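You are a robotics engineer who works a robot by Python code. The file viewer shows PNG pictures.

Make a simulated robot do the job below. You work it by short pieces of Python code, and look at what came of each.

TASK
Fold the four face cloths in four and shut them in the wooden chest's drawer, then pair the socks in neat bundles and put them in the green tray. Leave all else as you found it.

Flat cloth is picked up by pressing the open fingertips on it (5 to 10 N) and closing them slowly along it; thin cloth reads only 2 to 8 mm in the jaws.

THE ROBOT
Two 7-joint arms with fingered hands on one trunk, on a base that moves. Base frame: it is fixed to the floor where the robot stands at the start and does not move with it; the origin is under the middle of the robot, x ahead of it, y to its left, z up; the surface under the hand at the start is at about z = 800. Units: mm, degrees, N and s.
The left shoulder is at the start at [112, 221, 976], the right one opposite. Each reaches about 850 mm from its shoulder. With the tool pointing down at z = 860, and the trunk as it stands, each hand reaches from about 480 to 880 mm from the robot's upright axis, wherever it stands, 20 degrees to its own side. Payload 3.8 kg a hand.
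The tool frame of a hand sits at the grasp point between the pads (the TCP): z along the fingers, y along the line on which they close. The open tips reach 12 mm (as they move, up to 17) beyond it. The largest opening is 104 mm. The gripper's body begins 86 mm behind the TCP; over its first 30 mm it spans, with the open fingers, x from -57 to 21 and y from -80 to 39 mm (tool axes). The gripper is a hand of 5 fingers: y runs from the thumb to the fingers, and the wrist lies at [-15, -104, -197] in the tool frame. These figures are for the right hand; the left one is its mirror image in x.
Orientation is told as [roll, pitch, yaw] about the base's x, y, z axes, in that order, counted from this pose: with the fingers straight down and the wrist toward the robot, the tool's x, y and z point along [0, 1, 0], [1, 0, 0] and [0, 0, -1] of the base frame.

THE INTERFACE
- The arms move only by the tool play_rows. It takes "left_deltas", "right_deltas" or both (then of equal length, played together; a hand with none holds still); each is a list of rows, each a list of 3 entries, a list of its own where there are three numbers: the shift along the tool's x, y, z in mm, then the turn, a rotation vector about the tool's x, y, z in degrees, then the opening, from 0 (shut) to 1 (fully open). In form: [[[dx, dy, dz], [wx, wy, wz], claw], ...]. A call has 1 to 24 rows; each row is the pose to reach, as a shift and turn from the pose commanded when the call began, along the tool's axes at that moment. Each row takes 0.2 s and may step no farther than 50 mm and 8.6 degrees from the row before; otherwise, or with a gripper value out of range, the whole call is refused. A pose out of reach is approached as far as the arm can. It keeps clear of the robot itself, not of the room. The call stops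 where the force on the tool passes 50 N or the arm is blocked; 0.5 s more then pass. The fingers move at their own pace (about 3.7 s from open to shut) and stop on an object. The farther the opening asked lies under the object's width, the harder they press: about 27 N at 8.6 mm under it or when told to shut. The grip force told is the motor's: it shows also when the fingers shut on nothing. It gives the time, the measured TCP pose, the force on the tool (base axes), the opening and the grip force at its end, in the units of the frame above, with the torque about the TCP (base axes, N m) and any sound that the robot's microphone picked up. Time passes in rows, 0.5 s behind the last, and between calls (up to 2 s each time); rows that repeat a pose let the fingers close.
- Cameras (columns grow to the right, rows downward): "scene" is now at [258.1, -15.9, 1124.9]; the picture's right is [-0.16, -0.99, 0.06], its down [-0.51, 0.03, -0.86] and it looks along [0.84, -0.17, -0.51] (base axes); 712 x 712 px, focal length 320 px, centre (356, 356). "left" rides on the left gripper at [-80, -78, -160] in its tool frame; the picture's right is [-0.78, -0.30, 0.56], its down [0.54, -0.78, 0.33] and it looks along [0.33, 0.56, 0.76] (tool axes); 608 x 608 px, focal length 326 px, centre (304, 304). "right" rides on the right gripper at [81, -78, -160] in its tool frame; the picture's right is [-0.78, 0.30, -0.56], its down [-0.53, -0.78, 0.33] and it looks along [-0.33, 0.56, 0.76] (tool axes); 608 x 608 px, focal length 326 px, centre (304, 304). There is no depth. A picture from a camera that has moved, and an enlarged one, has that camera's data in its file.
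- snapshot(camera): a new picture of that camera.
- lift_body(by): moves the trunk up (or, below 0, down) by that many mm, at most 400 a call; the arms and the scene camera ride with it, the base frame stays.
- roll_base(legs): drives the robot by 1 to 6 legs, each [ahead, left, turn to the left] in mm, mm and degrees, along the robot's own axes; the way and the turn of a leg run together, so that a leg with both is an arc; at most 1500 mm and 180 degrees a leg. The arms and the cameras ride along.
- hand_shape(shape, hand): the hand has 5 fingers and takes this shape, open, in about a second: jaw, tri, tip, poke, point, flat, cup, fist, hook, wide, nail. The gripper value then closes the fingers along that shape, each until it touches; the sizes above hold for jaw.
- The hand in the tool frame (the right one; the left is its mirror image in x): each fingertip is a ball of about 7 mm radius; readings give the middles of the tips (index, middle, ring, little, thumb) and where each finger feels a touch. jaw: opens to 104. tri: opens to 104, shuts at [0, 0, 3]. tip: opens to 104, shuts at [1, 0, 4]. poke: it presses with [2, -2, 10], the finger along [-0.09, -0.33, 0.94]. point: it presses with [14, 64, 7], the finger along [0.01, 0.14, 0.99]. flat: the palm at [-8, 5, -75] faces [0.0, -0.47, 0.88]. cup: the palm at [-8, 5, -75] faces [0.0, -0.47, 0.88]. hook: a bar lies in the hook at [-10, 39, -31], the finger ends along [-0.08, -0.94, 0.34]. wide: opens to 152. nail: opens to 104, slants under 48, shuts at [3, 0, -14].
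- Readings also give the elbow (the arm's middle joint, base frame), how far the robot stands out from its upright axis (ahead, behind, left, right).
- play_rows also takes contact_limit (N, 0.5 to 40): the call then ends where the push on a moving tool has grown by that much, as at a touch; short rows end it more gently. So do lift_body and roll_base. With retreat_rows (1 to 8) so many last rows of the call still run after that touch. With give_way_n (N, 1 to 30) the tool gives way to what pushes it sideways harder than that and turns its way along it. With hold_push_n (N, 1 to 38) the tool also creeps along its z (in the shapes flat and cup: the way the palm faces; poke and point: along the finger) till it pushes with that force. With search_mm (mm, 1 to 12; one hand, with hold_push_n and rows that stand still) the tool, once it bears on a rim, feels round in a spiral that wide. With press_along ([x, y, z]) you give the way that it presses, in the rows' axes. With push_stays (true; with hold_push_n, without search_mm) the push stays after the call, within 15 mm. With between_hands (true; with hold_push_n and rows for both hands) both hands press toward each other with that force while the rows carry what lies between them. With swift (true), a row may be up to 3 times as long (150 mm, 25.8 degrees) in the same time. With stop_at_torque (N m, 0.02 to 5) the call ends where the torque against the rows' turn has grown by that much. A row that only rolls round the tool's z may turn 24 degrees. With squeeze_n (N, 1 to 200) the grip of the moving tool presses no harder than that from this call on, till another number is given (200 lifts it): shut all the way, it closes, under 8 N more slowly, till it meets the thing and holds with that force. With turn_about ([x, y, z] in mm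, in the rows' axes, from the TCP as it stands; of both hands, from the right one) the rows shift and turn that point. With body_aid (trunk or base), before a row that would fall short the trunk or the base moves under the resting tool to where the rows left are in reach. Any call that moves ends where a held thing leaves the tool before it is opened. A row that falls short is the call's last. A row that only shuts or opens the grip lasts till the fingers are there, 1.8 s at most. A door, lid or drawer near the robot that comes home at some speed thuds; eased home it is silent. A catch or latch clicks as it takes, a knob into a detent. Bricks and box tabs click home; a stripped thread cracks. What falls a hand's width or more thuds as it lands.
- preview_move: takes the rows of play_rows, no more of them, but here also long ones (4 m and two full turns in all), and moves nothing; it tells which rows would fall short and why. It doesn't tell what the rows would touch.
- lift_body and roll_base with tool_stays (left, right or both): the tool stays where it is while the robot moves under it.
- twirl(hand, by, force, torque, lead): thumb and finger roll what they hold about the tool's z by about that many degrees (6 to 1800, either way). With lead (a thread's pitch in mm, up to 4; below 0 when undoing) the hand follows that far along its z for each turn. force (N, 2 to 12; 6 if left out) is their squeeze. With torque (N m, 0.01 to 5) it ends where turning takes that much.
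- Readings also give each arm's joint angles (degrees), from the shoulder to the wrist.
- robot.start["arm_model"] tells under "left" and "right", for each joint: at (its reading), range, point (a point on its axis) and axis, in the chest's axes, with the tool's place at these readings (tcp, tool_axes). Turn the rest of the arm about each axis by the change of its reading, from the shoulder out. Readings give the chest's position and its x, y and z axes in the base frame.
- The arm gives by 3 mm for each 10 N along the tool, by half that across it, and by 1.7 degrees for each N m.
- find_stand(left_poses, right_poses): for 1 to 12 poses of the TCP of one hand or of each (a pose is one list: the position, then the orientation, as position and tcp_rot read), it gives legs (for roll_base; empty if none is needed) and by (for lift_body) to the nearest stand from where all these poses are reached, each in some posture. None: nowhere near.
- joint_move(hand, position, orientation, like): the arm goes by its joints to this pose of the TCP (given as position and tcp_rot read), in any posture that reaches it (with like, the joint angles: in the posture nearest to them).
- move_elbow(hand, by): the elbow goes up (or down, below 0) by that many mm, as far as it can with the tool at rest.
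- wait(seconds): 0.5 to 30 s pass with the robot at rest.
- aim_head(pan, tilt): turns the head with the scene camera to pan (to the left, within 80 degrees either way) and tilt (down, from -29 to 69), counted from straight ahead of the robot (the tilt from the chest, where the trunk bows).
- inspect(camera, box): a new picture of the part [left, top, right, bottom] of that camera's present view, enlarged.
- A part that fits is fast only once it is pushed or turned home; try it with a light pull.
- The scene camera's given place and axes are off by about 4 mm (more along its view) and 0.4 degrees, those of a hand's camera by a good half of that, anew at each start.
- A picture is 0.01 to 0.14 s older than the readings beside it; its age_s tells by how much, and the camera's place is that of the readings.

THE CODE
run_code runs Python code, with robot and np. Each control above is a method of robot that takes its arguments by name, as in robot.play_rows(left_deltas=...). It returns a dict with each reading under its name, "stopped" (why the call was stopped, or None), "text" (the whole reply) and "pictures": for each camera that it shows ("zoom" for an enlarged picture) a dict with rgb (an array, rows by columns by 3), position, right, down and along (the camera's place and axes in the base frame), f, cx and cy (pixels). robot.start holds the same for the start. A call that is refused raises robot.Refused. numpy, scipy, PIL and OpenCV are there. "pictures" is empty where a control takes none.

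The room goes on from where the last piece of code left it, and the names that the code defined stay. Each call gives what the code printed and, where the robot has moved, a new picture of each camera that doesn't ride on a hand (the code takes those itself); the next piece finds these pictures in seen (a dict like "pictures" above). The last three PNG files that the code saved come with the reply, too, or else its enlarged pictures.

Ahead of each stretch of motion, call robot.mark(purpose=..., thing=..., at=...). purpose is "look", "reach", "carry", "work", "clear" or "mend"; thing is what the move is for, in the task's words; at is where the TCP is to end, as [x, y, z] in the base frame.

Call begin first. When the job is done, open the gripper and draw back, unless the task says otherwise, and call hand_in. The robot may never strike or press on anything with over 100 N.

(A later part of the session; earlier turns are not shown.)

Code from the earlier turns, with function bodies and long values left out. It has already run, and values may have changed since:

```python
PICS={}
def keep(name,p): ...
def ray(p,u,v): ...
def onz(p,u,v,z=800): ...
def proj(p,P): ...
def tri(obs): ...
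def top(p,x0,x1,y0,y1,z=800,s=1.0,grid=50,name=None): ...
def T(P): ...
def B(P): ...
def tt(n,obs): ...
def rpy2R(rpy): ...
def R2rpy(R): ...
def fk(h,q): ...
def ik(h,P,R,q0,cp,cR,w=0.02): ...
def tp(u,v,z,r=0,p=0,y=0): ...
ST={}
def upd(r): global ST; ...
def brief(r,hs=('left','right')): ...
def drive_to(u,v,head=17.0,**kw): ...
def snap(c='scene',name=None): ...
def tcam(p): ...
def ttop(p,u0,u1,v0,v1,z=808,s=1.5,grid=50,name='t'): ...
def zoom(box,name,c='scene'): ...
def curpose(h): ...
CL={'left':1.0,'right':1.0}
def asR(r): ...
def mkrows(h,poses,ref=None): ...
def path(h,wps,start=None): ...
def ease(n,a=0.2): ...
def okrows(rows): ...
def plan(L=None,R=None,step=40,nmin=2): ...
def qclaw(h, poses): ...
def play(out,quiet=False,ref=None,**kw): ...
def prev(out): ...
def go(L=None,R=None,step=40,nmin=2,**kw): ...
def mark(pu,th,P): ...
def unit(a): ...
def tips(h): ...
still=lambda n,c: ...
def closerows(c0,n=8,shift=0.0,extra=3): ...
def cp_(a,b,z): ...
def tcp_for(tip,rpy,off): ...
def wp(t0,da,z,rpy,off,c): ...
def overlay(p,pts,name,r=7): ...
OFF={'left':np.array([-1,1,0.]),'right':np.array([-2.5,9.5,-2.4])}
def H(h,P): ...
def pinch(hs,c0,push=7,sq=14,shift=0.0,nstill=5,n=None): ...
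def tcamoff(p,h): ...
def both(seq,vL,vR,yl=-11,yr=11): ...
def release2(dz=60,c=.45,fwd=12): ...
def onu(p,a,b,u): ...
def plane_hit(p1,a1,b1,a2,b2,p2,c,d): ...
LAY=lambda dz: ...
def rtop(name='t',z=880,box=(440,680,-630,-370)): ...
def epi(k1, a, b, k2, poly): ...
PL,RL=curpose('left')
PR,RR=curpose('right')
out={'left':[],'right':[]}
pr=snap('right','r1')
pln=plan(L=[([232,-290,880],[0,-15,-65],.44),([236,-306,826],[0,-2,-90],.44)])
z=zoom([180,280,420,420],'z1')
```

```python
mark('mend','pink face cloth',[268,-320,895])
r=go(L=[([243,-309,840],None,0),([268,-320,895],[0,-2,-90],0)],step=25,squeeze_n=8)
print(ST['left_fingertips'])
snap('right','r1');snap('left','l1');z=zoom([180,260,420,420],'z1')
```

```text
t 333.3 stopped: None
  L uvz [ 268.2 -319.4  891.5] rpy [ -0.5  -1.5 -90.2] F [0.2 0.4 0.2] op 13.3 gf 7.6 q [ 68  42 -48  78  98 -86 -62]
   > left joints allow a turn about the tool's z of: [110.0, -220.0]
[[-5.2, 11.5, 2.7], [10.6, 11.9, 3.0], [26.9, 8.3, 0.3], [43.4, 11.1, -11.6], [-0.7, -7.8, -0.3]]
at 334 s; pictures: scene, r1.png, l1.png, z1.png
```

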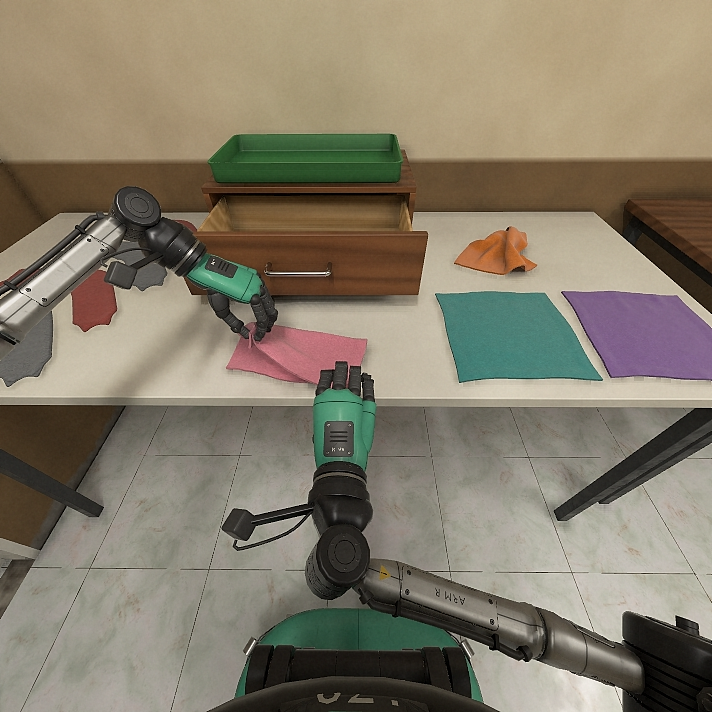

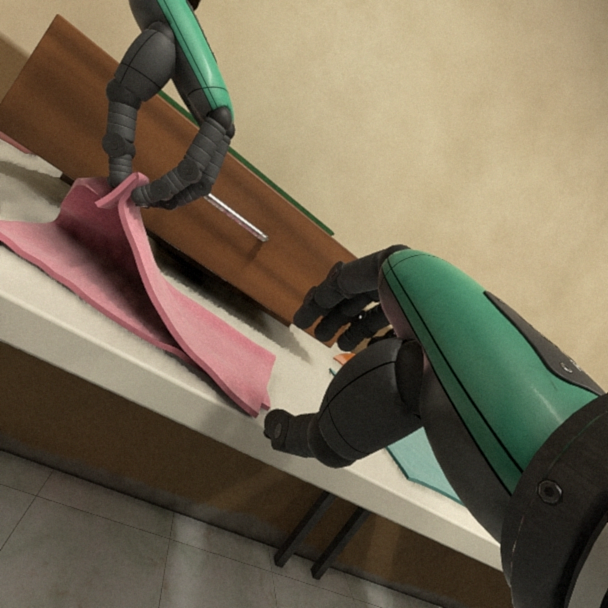

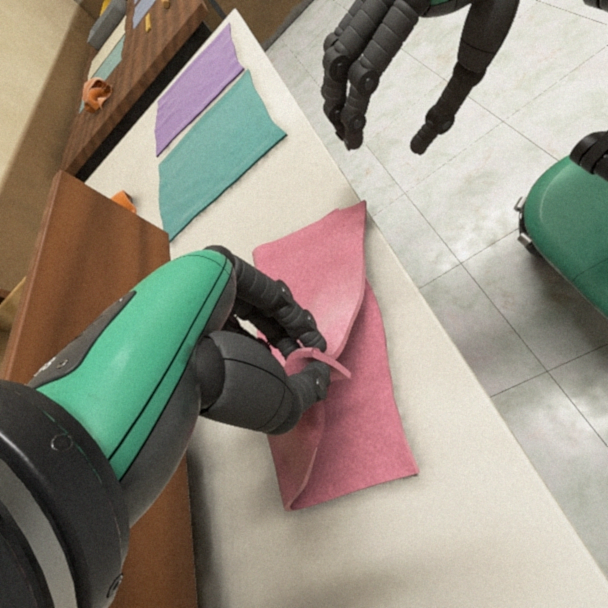

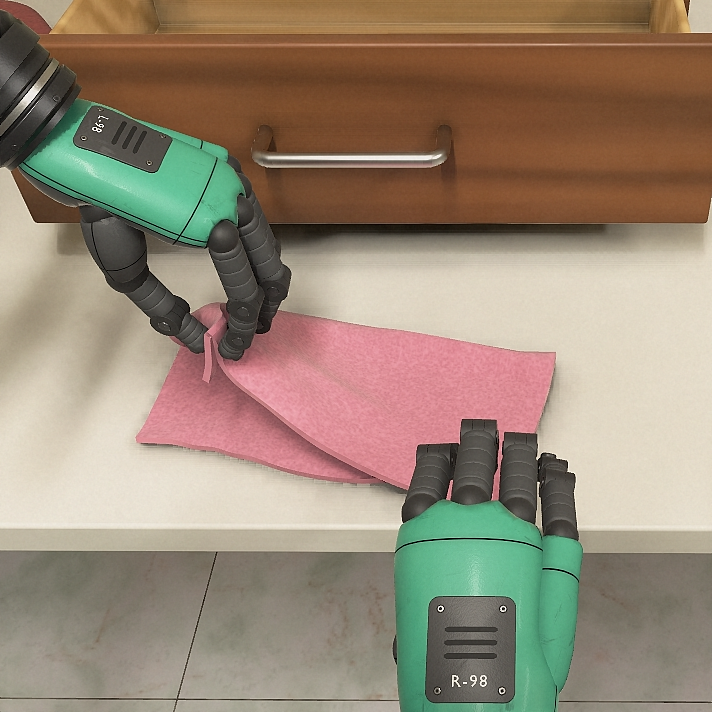

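```python
def curve3(ka,ptsa,kb,ptsb,offa=None,offb=None):
    pa=PICS[ka] if offa is None else tcamoff(PICS[ka],offa);pb=PICS[kb] if offb is None else tcamoff(PICS[kb],offb)
    ptsb=np.array(ptsb,float);s=np.linspace(0,len(ptsb)-1,300)
    D=np.c_[np.interp(s,range(len(ptsb)),ptsb[:,0]),np.interp(s,range(len(ptsb)),ptsb[:,1])]
    for a in ptsa:
        best=min((tri([(pa,*a),(pb,*d)]) for d in D),key=lambda x:x[1][0]);print(a,T(best[0]),round(best[1][0],1))
curve3('l1',[(340,355),(350,335),(358,312),(363,290),(365,265),(365,235),(365,205)],'r1',[(130,205),(135,240),(146,275),(160,305),(178,338),(200,368),(228,395),(254,414)],'left','right')
curve3('z1',[(222,368),(250,396),(280,420),(310,442),(340,460),(370,475),(400,488)],'l1',[(328,372),(340,355),(350,335),(358,312),(363,290),(365,265),(365,235),(365,205)],None,'left')
ttop(tcamoff(PICS['l1'],'left'),170,430,-600,-220,z=807,s=2.5,grid=20,name='t1')
```

```text
(340, 355) [ 256.8 -328.2  876.6] 4.6
(350, 335) [ 244.1 -332.7  879.1] 2.5
(358, 312) [ 235.7 -348.4  866.2] 0.0
(363, 290) [ 231.  -378.   840.7] 0.0
(365, 265) [ 223.5 -412.9  819.9] 0.1
(365, 235) [ 211.3 -450.7  808.9] 0.1
(365, 205) [ 196.3 -484.1  807.8] 0.0
(222, 368) [ 264.7 -322.3  870.6] 0.0
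(250, 396) [ 254.  -338.1  858.1] 0.0
(280, 420) [ 212.6 -367.5  883.4] 0.0
(310, 442) [ 229.9 -374.9  845.3] 0.2
(340, 460) [ 233.8 -388.8  824.4] 0.4
(370, 475) [ 244.  -402.2  796.7] 0.0
(400, 488) [ 222.4 -424.2  811.4] 0.0
at 334 s; pictures: t1.png
```

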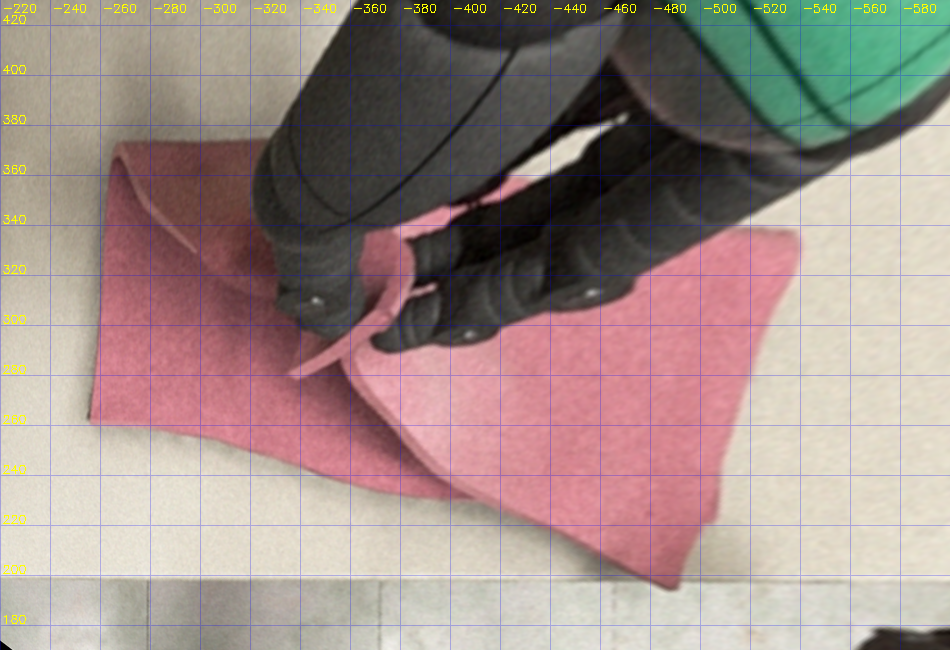

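```python
def tcp_thumb(h,Pth,rpy,c):
    return H(h,np.asarray(Pth,float)-asR(rpy)@np.array([0,-(8+52*c),2.]))
rp=[0,-52,0]
e0=tcp_thumb('right',[200,-378,821],rp,.32);e1=tcp_thumb('right',[258,-374,819],rp,.32)
print(e0,e1)
mark('mend','pink face cloth',e1)
pln=plan(L=[([293,-318,914],None,0),([294,-318,915],None,0)],R=[(e0,rp,.32),(e1,rp,.32)],step=25)
r=prev(pln)
if 'every row' in r['text']:
    r=play(pln)
snap('right','r1');snap('left','l1');z=zoom([180,260,420,420],'z1')
```

```text
[ 211.1 -368.5  839.2] [ 269.1 -364.5  837.2]
preview: every row is in reach
left fingertips at the last pose, as now bent (base frame): [[371.0, -230.0, 912.0], [388.0, -226.0, 912.0], [402.0, -218.0, 915.0], [418.0, -215.0, 927.0], [371.0, -211.0, 914.0]]
right fingertips at the last pose, as now bent (base frame): [[383.0, -257.0, 860.0], [389.0, -273.0, 861.0], [391.0, -290.0, 864.0], [387.0, -307.0, 872.0], [346.0, -276.0, 809.0]]
t 335.9 stopped: None
  L uvz [ 293.8 -316.8  915.1] rpy [ -0.4  -1.7 -90.2] F [0.1 0.4 0.2] op 9.3 gf 8.0 q [ 73  38 -48  70  97 -89 -64]
  R uvz [ 268.3 -364.1  837.4] rpy [ -0.2 -51.8   0.1] F [ 0.   0.  -0.1] op 33.2 gf 0.0 q [ 38  -2 -70  82 -61 -70  85]
   > left joints allow a turn about the tool's z of: [50.0, -240.0]
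   > right joints allow a turn about the tool's z of: [20.0, -220.0]
at 336 s; pictures: scene, r1.png, l1.png, z1.png
```

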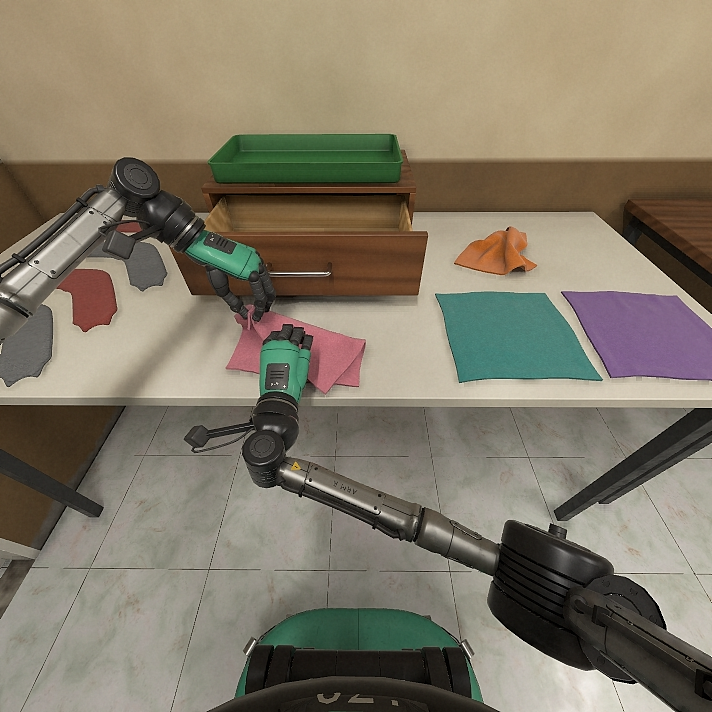

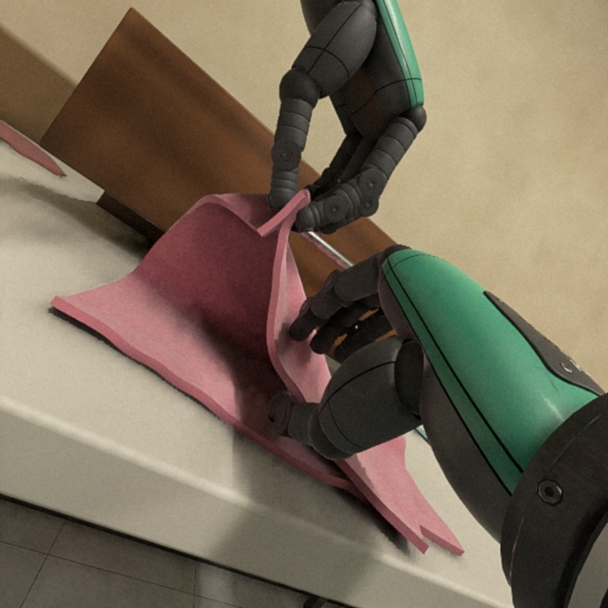

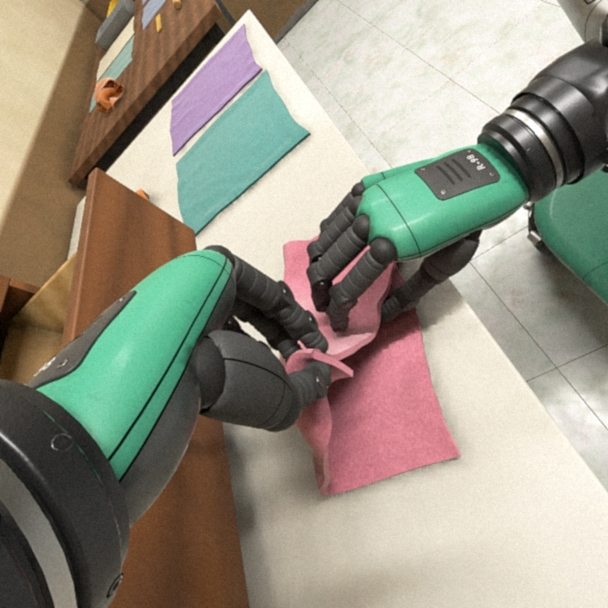

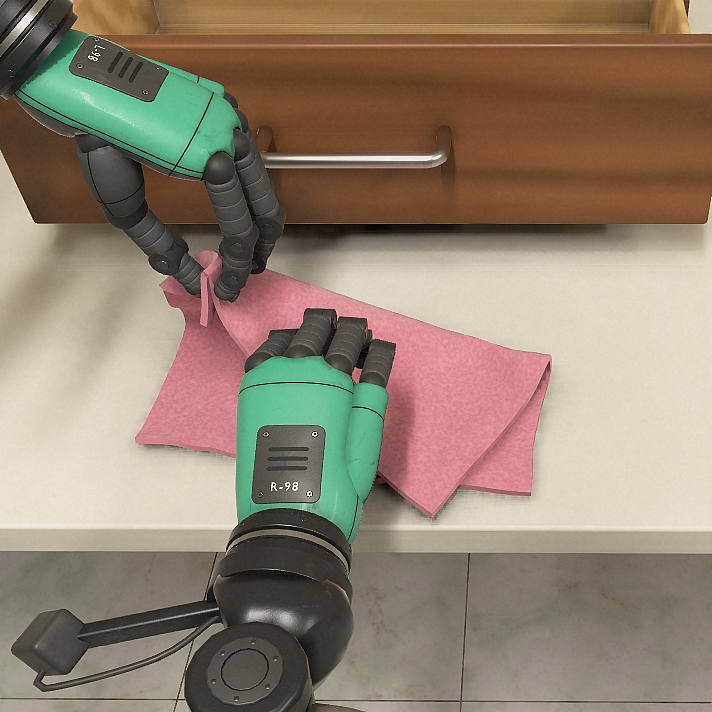

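```python
ttop(PICS['z1'],170,430,-600,-220,z=810,s=2.5,grid=20,name='t1');print(tips('right')-OFF['right'])
curve3('l1',[(340,360),(360,348),(376,335),(382,315),(386,295)],'r1',[(280,240),(274,290),(270,330),(276,365),(296,395),(340,455),(375,500),(425,548)],'left','right')
```

```text
[[ 287.7 -367.8  856. ]
 [ 288.7 -385.2  856.1]
 [ 285.8 -402.   860.1]
 [ 278.9 -417.   868.4]
 [ 257.7 -373.6  818.4]]
(340, 360) [ 284.2 -323.7  892.5] 1.4
(360, 348) [ 270.  -324.   889.1] 0.0
(376, 335) [ 266.2 -345.7  849.1] 0.0
(382, 315) [ 258.1 -367.   832.1] 0.1
(386, 295) [ 248.1 -384.9  825.7] 0.0
at 336 s; pictures: t1.png
```

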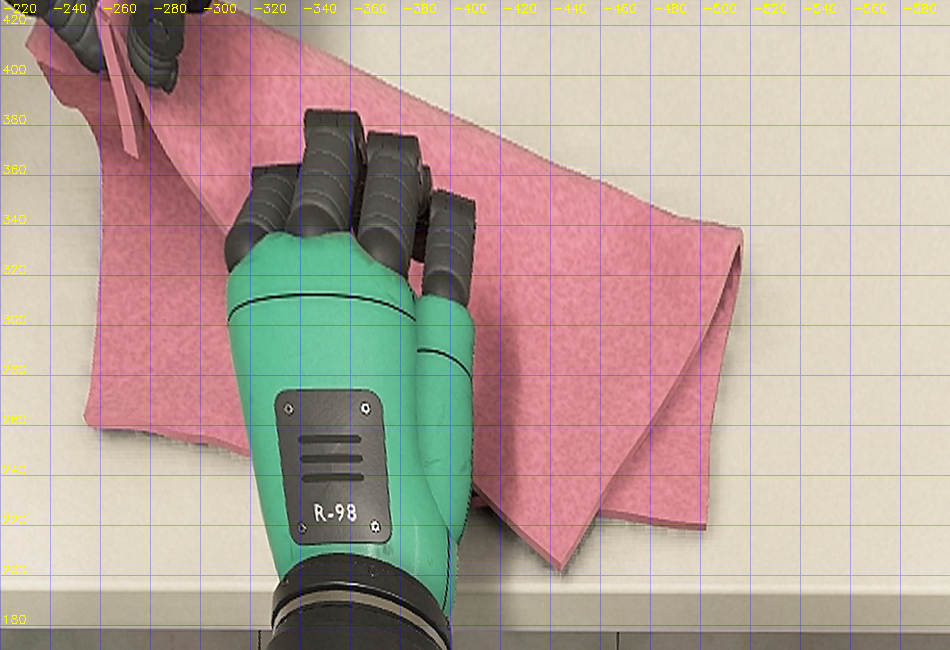

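```python
W=[tcp_thumb('right',P,rp,.32) for P in ([271,-377,822],[271,-405,836],[260,-438,844],[252,-462,846])]
mark('mend','pink face cloth',W[-1])
pln=plan(R=[(w,rp,.32) for w in W],step=16)
r=play(pln)
snap('right','r1');snap('left','l1');z=zoom([180,260,420,420],'z1')
```

```text
t 338.2 stopped: None
  R uvz [ 263.6 -452.4  863.9] rpy [ -0.2 -52.3   0. ] F [0.3 0.2 0. ] op 33.2 gf 0.1 q [ 34  14 -65 102 -57 -68  79]
   > right joints allow a turn about the tool's z of: [60.0, -300.0]
at 338 s; pictures: scene, r1.png, l1.png, z1.png
```

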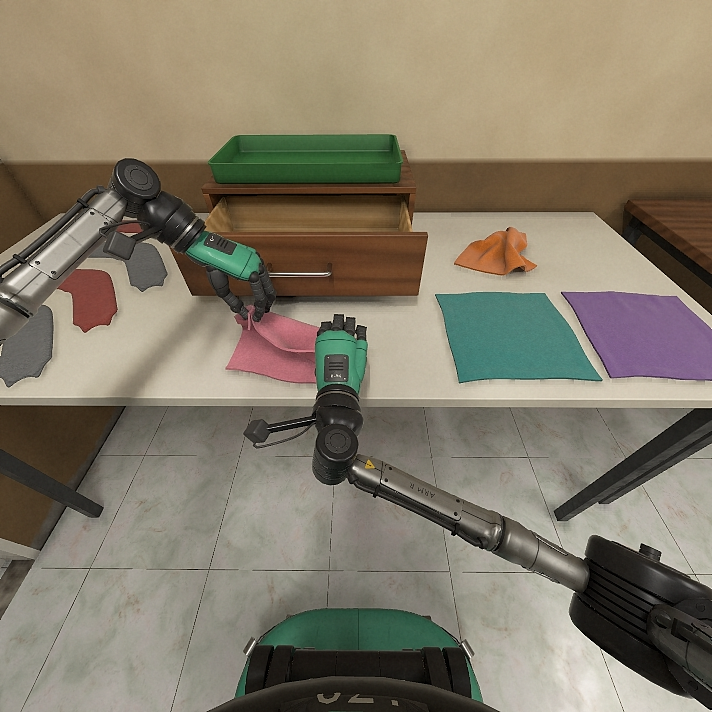

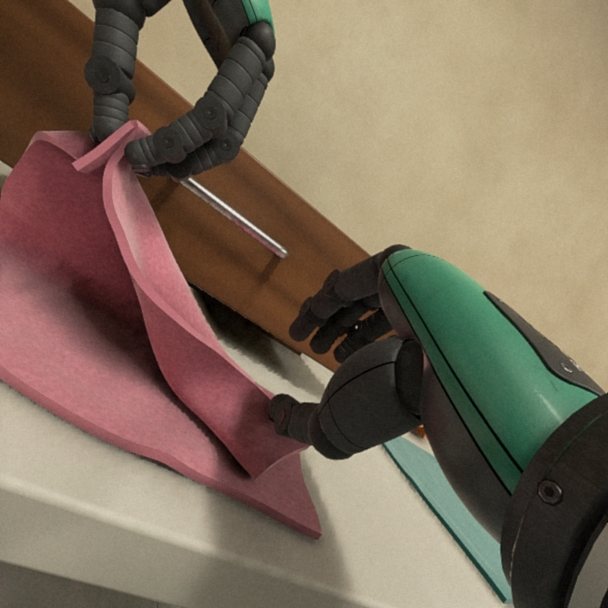

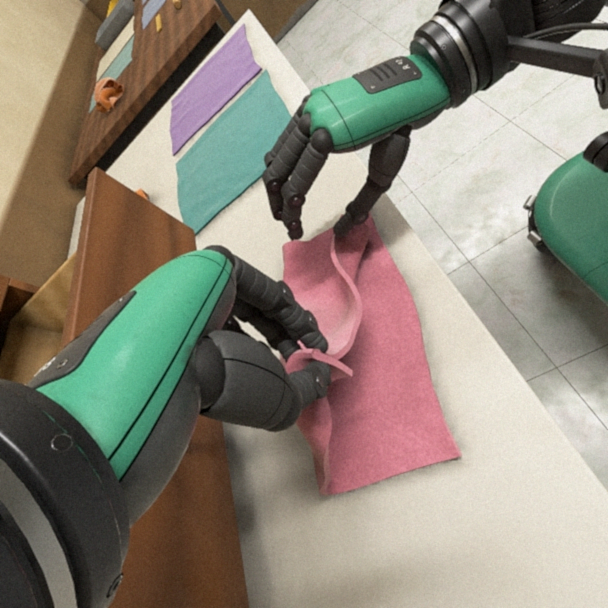

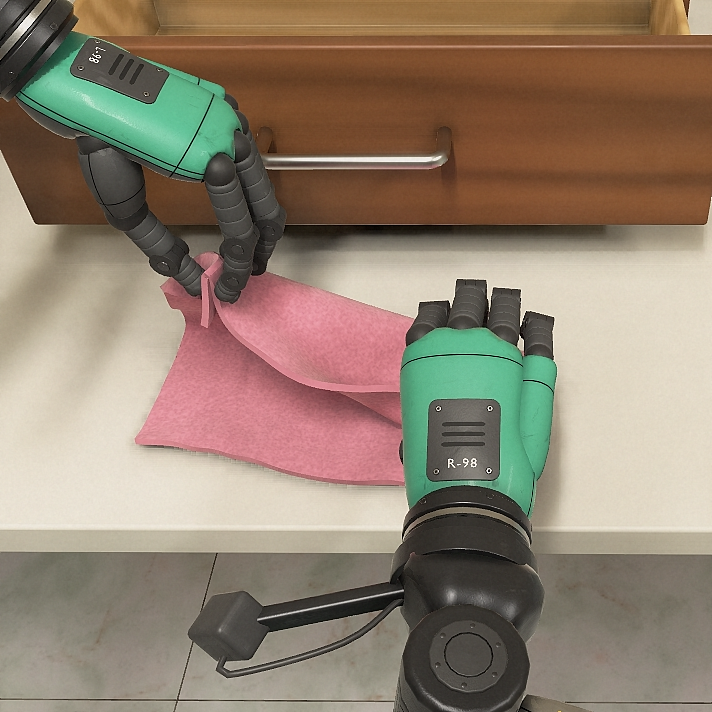

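```python
zoom([260,170,420,330],'lz','left');zoom([170,310,370,510],'rz','right');print(tips('right')-OFF['right'])
curve3('l1',[(358,315),(357,295),(345,275),(336,255),(335,238)],'r1',[(108,200),(118,245),(140,285),(175,315),(205,342),(235,372),(270,397),(300,420)],'left','right')
```

```text
[[ 283.  -456.2  882.6]
 [ 284.  -473.6  882.7]
 [ 280.9 -490.3  886.7]
 [ 274.  -505.3  895. ]
 [ 253.3 -461.9  844.8]]
(358, 315) [ 268.5 -360.2  863.4] 0.0
(357, 295) [ 263.6 -379.5  857.9] 0.0
(345, 275) [ 266.6 -408.1  851.1] 0.1
(336, 255) [ 267.6 -439.9  843.3] 0.0
(335, 238) [ 261.  -458.7  843.1] 0.0
at 338 s; pictures: lz.png, rz.png
```

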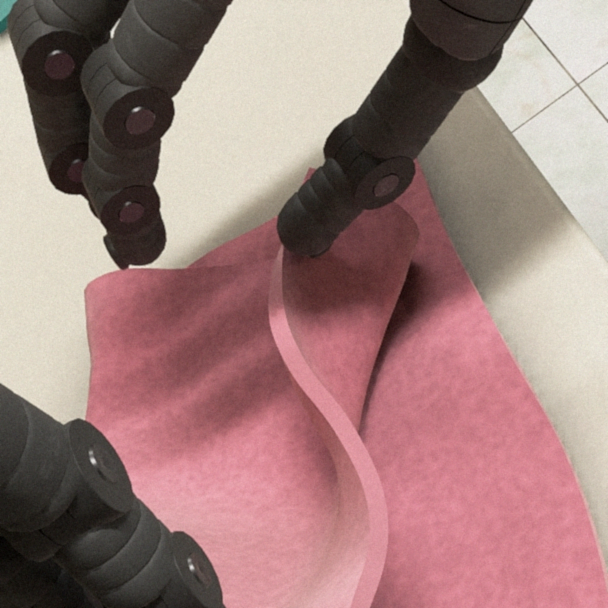

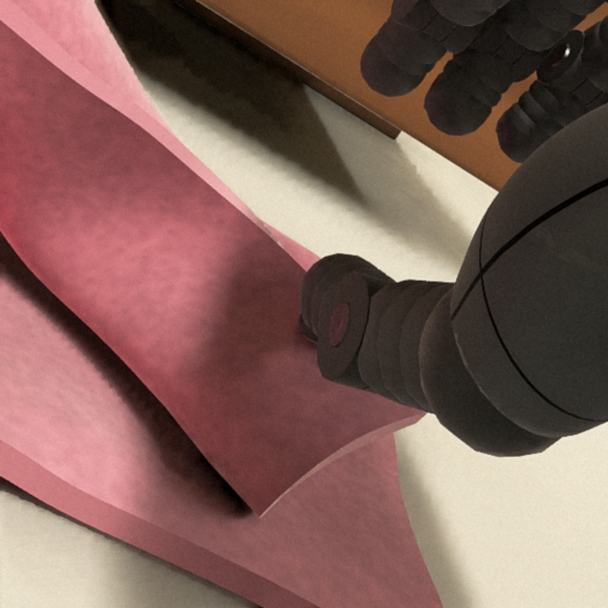

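```python
mark('mend','pink face cloth',H('right',[259,-460,829]))
r=go(R=[(H('right',[260,-461,846]),[0,-26,0],.32),(H('right',[259,-460,830]),[0,-14,0],.32)],step=30)
zoom([260,170,420,330],'lz','left');print(tips('right')-OFF['right'])
r=robot.play_rows(right_deltas=closerows(.32,5,0,1),squeeze_n=8);brief(r,('right',));CL['right']=0;print(r['right_fingertips'])
snap('right','r1');snap('left','l1')
```

```text
t 340.5 stopped: None
  R uvz [ 256.4 -449.7  828.6] rpy [  0.3 -13.8   0.2] F [ 0.5 -0.1  2. ] op 33.2 gf 0.2 q [ 38   5 -51 101 -13 -83  51]
   > right joints allow a turn about the tool's z of: [50.0, -220.0]
[[ 282.2 -453.3  833.4]
 [ 283.2 -470.7  832.7]
 [ 283.4 -487.5  837.5]
 [ 283.2 -502.6  848.2]
 [ 236.8 -459.4  821.2]]
t 344.9 stopped: None
  R uvz [ 256.4 -449.5  828.1] rpy [  0.3 -14.    0.2] F [0.  0.1 0.5] op 0.0 gf 7.8 q [ 38   5 -51 101 -14 -83  51]
   > left_mean force: [-0.03, 0.39, -0.07]
   > right_mean force: [0.12, 0.13, 0.7]
   > right joints allow a turn about the tool's z of: [50.0, -220.0]
[[7.3, 3.0, 4.6], [-11.5, 2.1, 4.9], [-27.9, -0.7, 1.4], [-42.9, 0.6, -11.5], [-0.2, -4.2, 4.6]]
at 345 s; pictures: scene, lz.png, r1.png, l1.png
```

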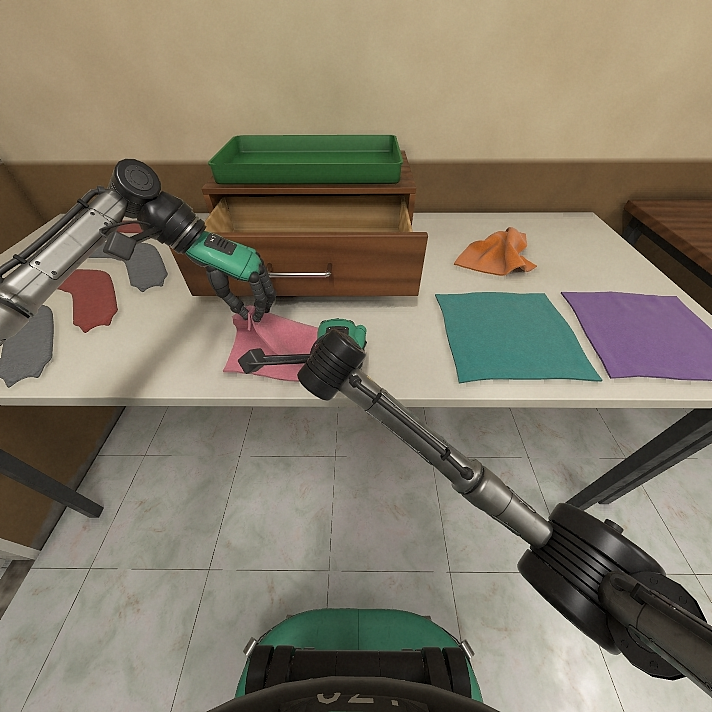

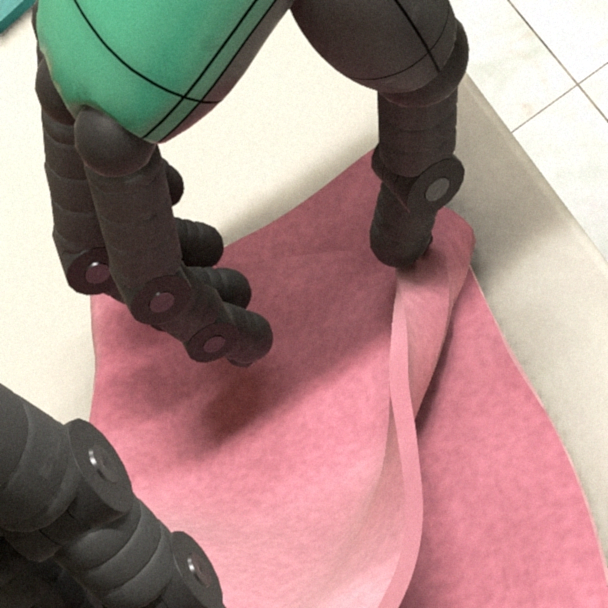

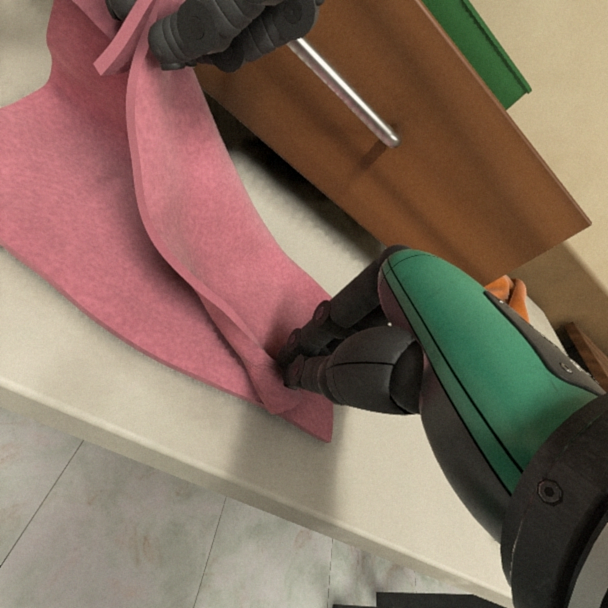

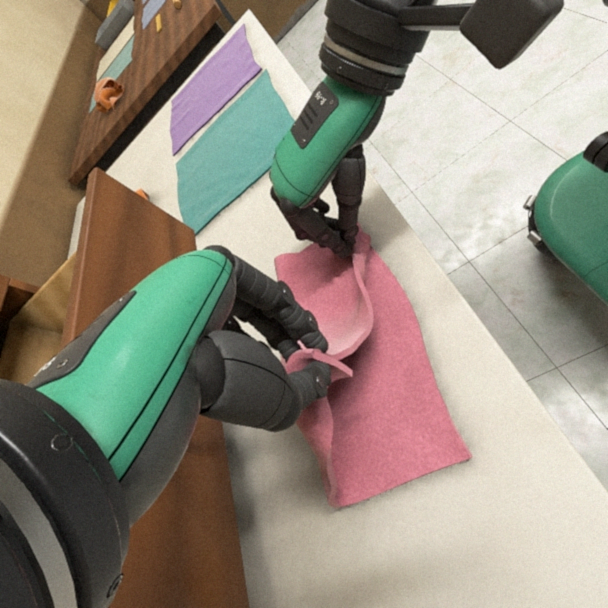

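```python
zoom([280,180,420,320],'lz','left');zoom([190,290,370,470],'rz','right');print(tips('right')-OFF['right'])
ttop(tcamoff(PICS['l1'],'left'),170,430,-600,-220,z=809,s=2.5,grid=20,name='t1')
```

```text
[[ 262.9 -451.7  826.8]
 [ 262.2 -470.5  826.2]
 [ 258.7 -486.9  828.8]
 [ 256.9 -502.   841.6]
 [ 255.9 -459.2  825. ]]
at 345 s; pictures: lz.png, rz.png, t1.png
```

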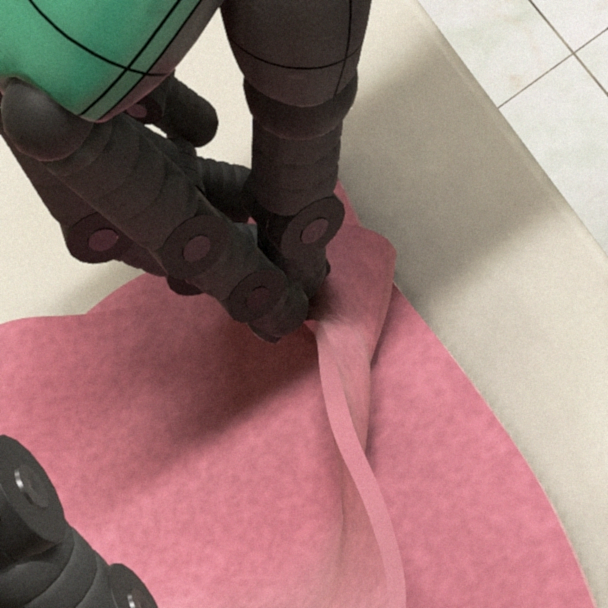

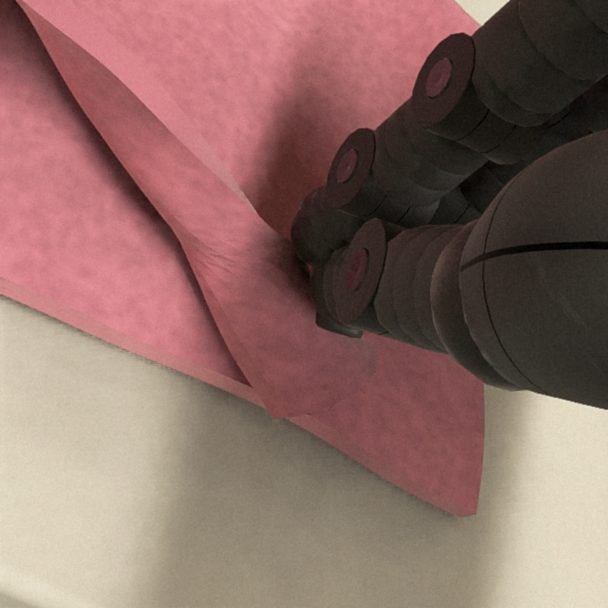

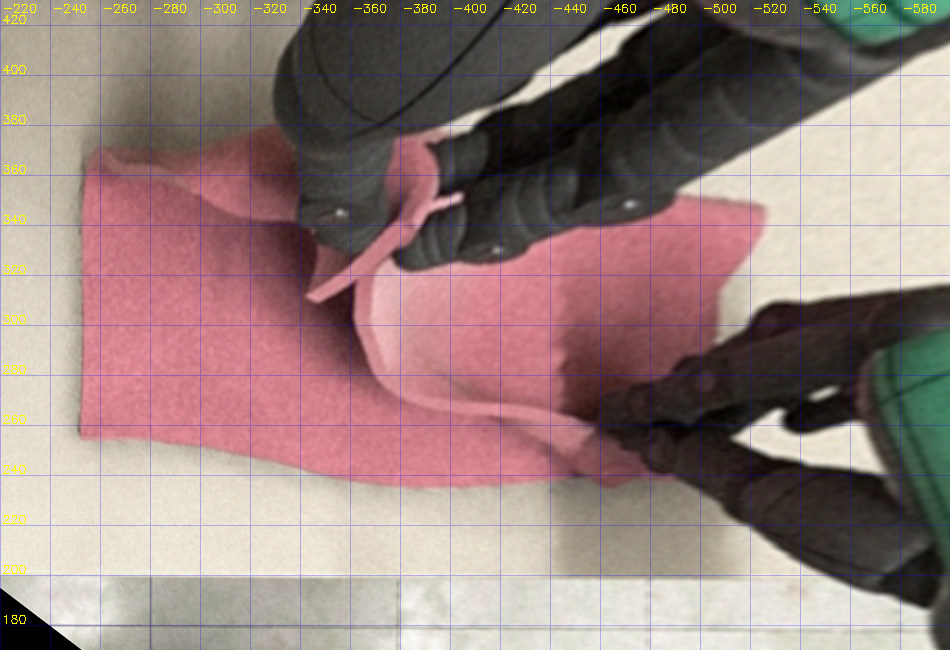

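```python
mark('mend','pink face cloth',H('right',[250,-455,862]))
r=go(R=[(H('right',[256,-459,845]),[0,-14,0],.15),(H('right',[250,-455,866]),[0,-14,0],.4)],step=14,squeeze_n=12)
snap('right','r1');snap('left','l1')
zoom([280,180,420,320],'lz','left');zoom([130,290,370,530],'rz','right');print(tips('right')-OFF['right'])
ttop(tcamoff(PICS['l1'],'left'),170,430,-600,-220,z=809,s=2.5,grid=20,name='t1')
```

```text
t 346.2 stopped: None
  R uvz [ 247.3 -445.9  863.7] rpy [  0. -14.   0.] F [ 0.4 -0.   0.1] op 27.0 gf 0.0 q [ 41   4 -51 104 -12 -89  50]
   > right joints allow a turn about the tool's z of: [50.0, -230.0]
[[ 275.2 -450.2  867.9]
 [ 272.4 -465.9  868. ]
 [ 270.5 -483.6  871.4]
 [ 270.3 -497.2  883.6]
 [ 226.4 -455.3  856.7]]
at 346 s; pictures: scene, lz.png, rz.png, t1.png
```

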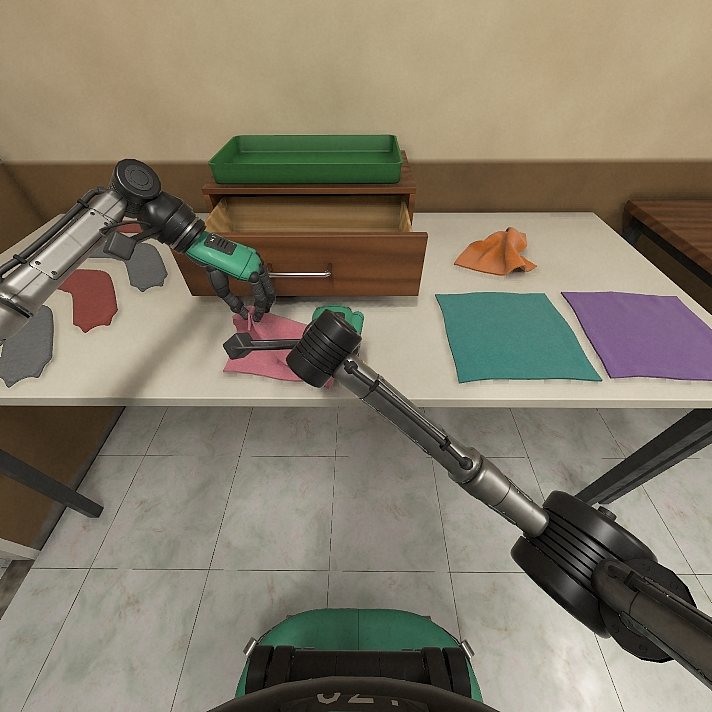

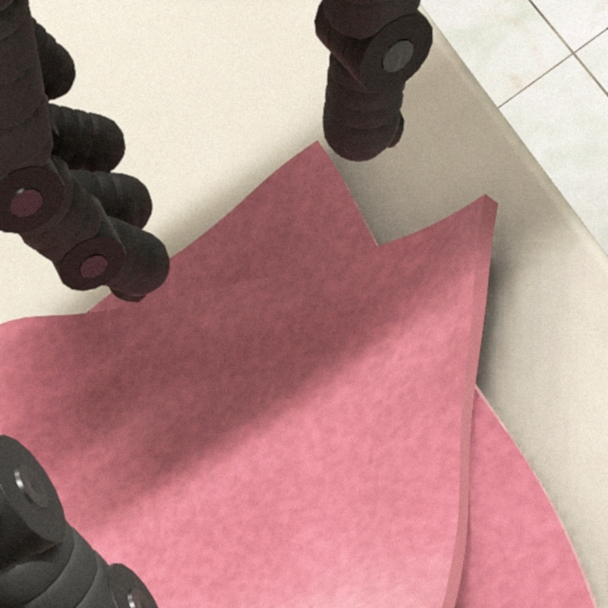

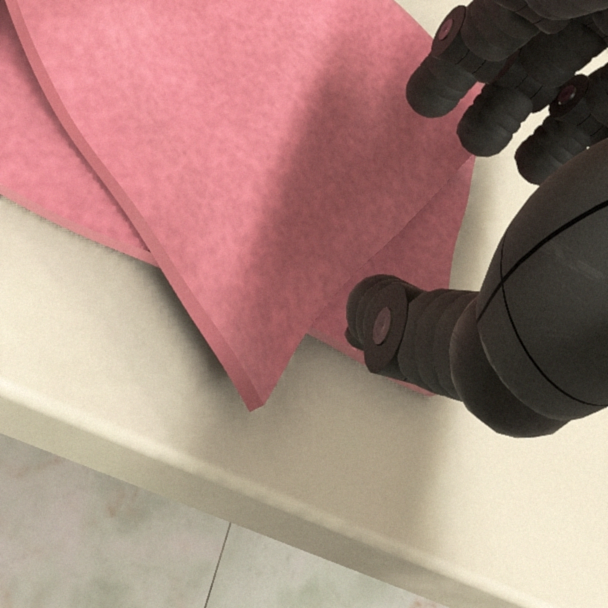

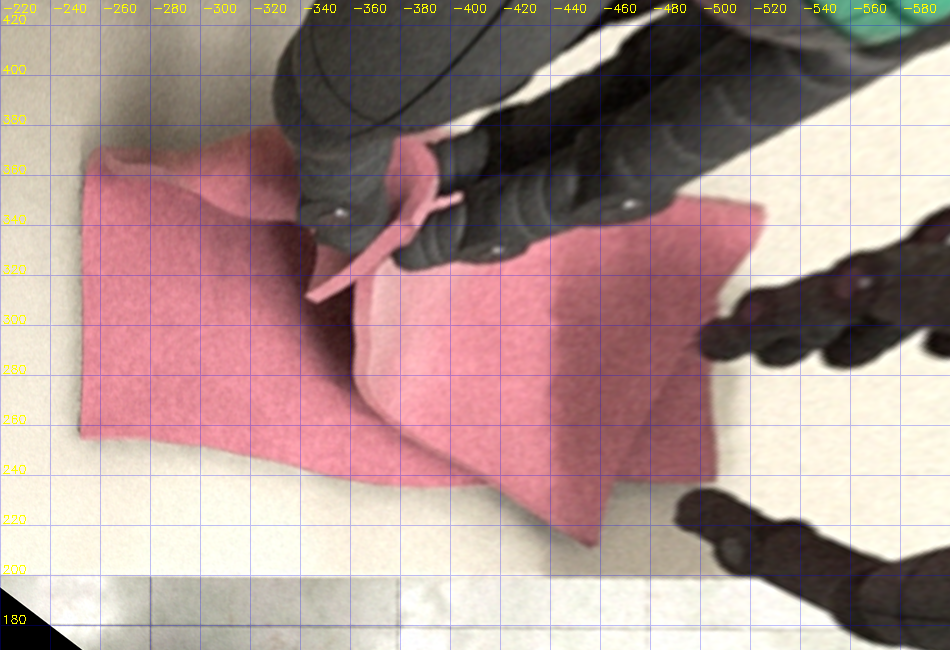

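```python
mark('mend','pink face cloth',H('right',[250,-455,822]))
r=go(R=[(H('right',[292,-452,846]),[0,-3,0],.4),(H('right',[296,-452,830]),[0,-3,0],.4)],step=30,quiet=True)
r=go(R=[(H('right',[296,-452,816]),None,.4)],step=6,contact_limit=3.5)
PL,_=curpose('left');PR,_=curpose('right')
r=go(L=[(PL+[-46,0,0],None,0)],R=[(PR+[-46,0,0],None,.4)],step=14)
PR,_=curpose('right')
r=go(R=[(PR+[-4,0,22],None,.4),(H('right',[170,-456,850]),[0,-40,0],.4),(H('right',[130,-456,815]),[0,-65,0],.4)],step=35)
snap('right','r1');snap('left','l1')
ttop(tcamoff(PICS['l1'],'left'),130,390,-600,-220,z=809,s=2.5,grid=20,name='t1')
```

```text
t 348.6 stopped: stopped in row 3 (right hand): the force on the tool changed by as much as was asked; the commanded pose now lies on the row's line, as far along as the tool got
  R uvz [ 293.4 -442.2  821.3] rpy [-0.3 -2.8  0.1] F [ 0.2 -0.3  1.9] op 40.9 gf 0.0 q [ 49   0 -48  85   0 -85  47]
   > right joints allow a turn about the tool's z of: [50.0, -120.0]
   > stopped in row 3 (right hand): the force on the tool changed by as much as was asked; the commanded pose now lies on the row's line, as far along as the tool got
t 349.9 stopped: None
  L uvz [ 247.5 -316.6  914.4] rpy [ -0.3  -1.7 -90.2] F [-0.   0.3  0.2] op 9.3 gf 8.4 q [ 66  46 -46  86  99 -87 -58]
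  R uvz [ 246.4 -442.4  821.3] rpy [-0.3 -3.   0.1] F [0.9 0.2 1.9] op 41.9 gf 0.0 q [ 43   2 -50  96  -3 -90  50]
   > left joints allow a turn about the tool's z of: [120.0, -220.0]
   > right joints allow a turn about the tool's z of: [50.0, -150.0]
t 353.5 stopped: None
  R uvz [ 128.9 -446.9  811. ] rpy [  0.4 -64.9  -0.4] F [0.2 0.  0. ] op 41.9 gf 0.0 q [ 28  18 -87 101 -82 -86  97]
   > right joints allow a turn about the tool's z of: [80.0, -260.0]
at 354 s; pictures: scene, r1.png, l1.png, t1.png
```

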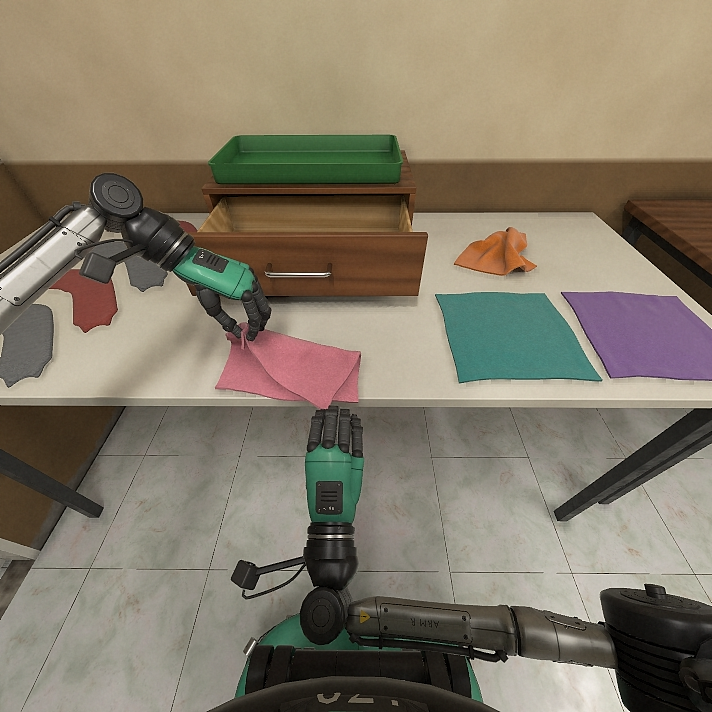

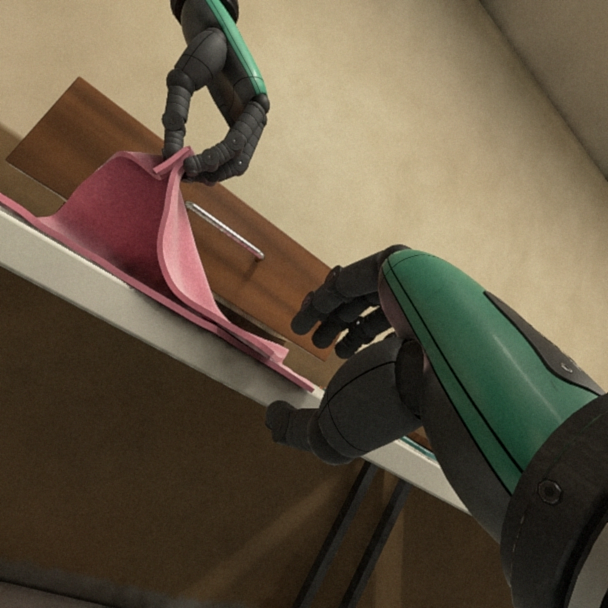

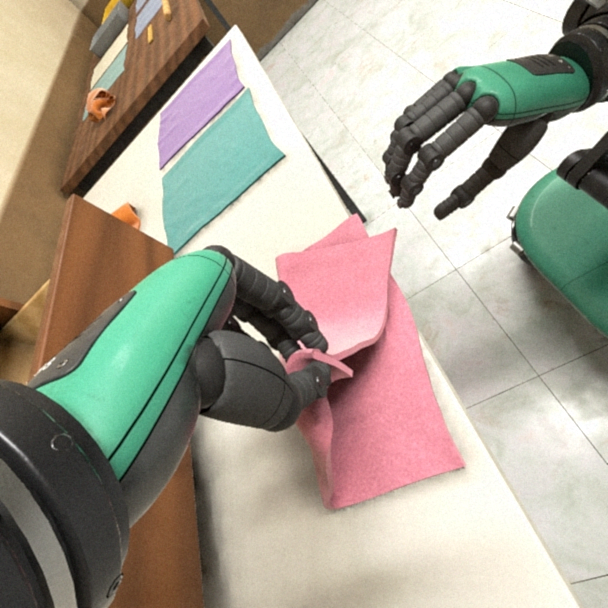

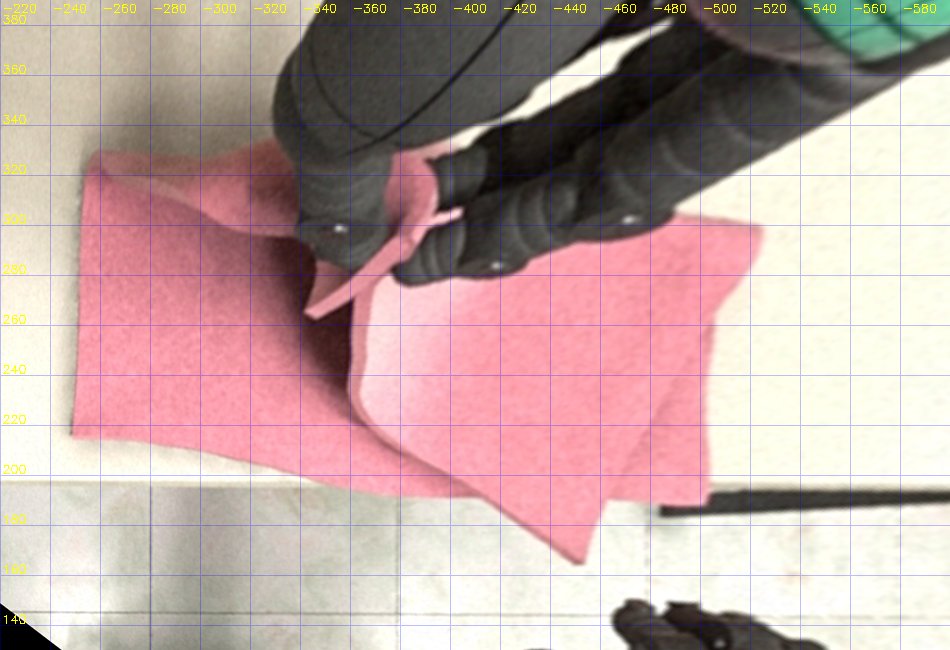

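```python
X,e=tri([(tcamoff(PICS['l1'],'left'),395,230),(tcamoff(PICS['r1'],'right'),285,352)]);print(T(X),e)
Pg=H('right',[181,-444,814]);mark('mend','pink face cloth',Pg)
r=go(R=[(Pg+[-14,0,0],[0,-65,0],.3),(Pg,[0,-65,0],.22)],step=22,quiet=True)
r=robot.play_rows(right_deltas=still(2,0),squeeze_n=9);brief(r,('right',));CL['right']=0;print(r['right_fingertips'])
zoom([330,170,450,290],'lz','left');zoom([170,260,390,480],'rz','right')
```

```text
[ 164.2 -453.6  813.7] [4.898959914487795, 4.898959914487942]
t 356.6 stopped: None
  R uvz [ 178.4 -434.4  812.1] rpy [  0.5 -64.9  -0.5] F [0.1 0.1 0.8] op 0.0 gf 9.4 q [ 33  15 -84  95 -78 -82  99]
   > left_mean force: [-0.06, 0.36, 0.13]
   > right_mean force: [0.16, 0.12, 0.35]
   > right joints allow a turn about the tool's z of: [70.0, -270.0]
[[6.5, 4.1, 4.7], [-11.0, 2.9, 5.0], [-28.3, -0.7, 0.2], [-43.6, 2.4, -12.3], [0.0, -7.4, 3.9]]
at 357 s; pictures: scene, lz.png, rz.png
```

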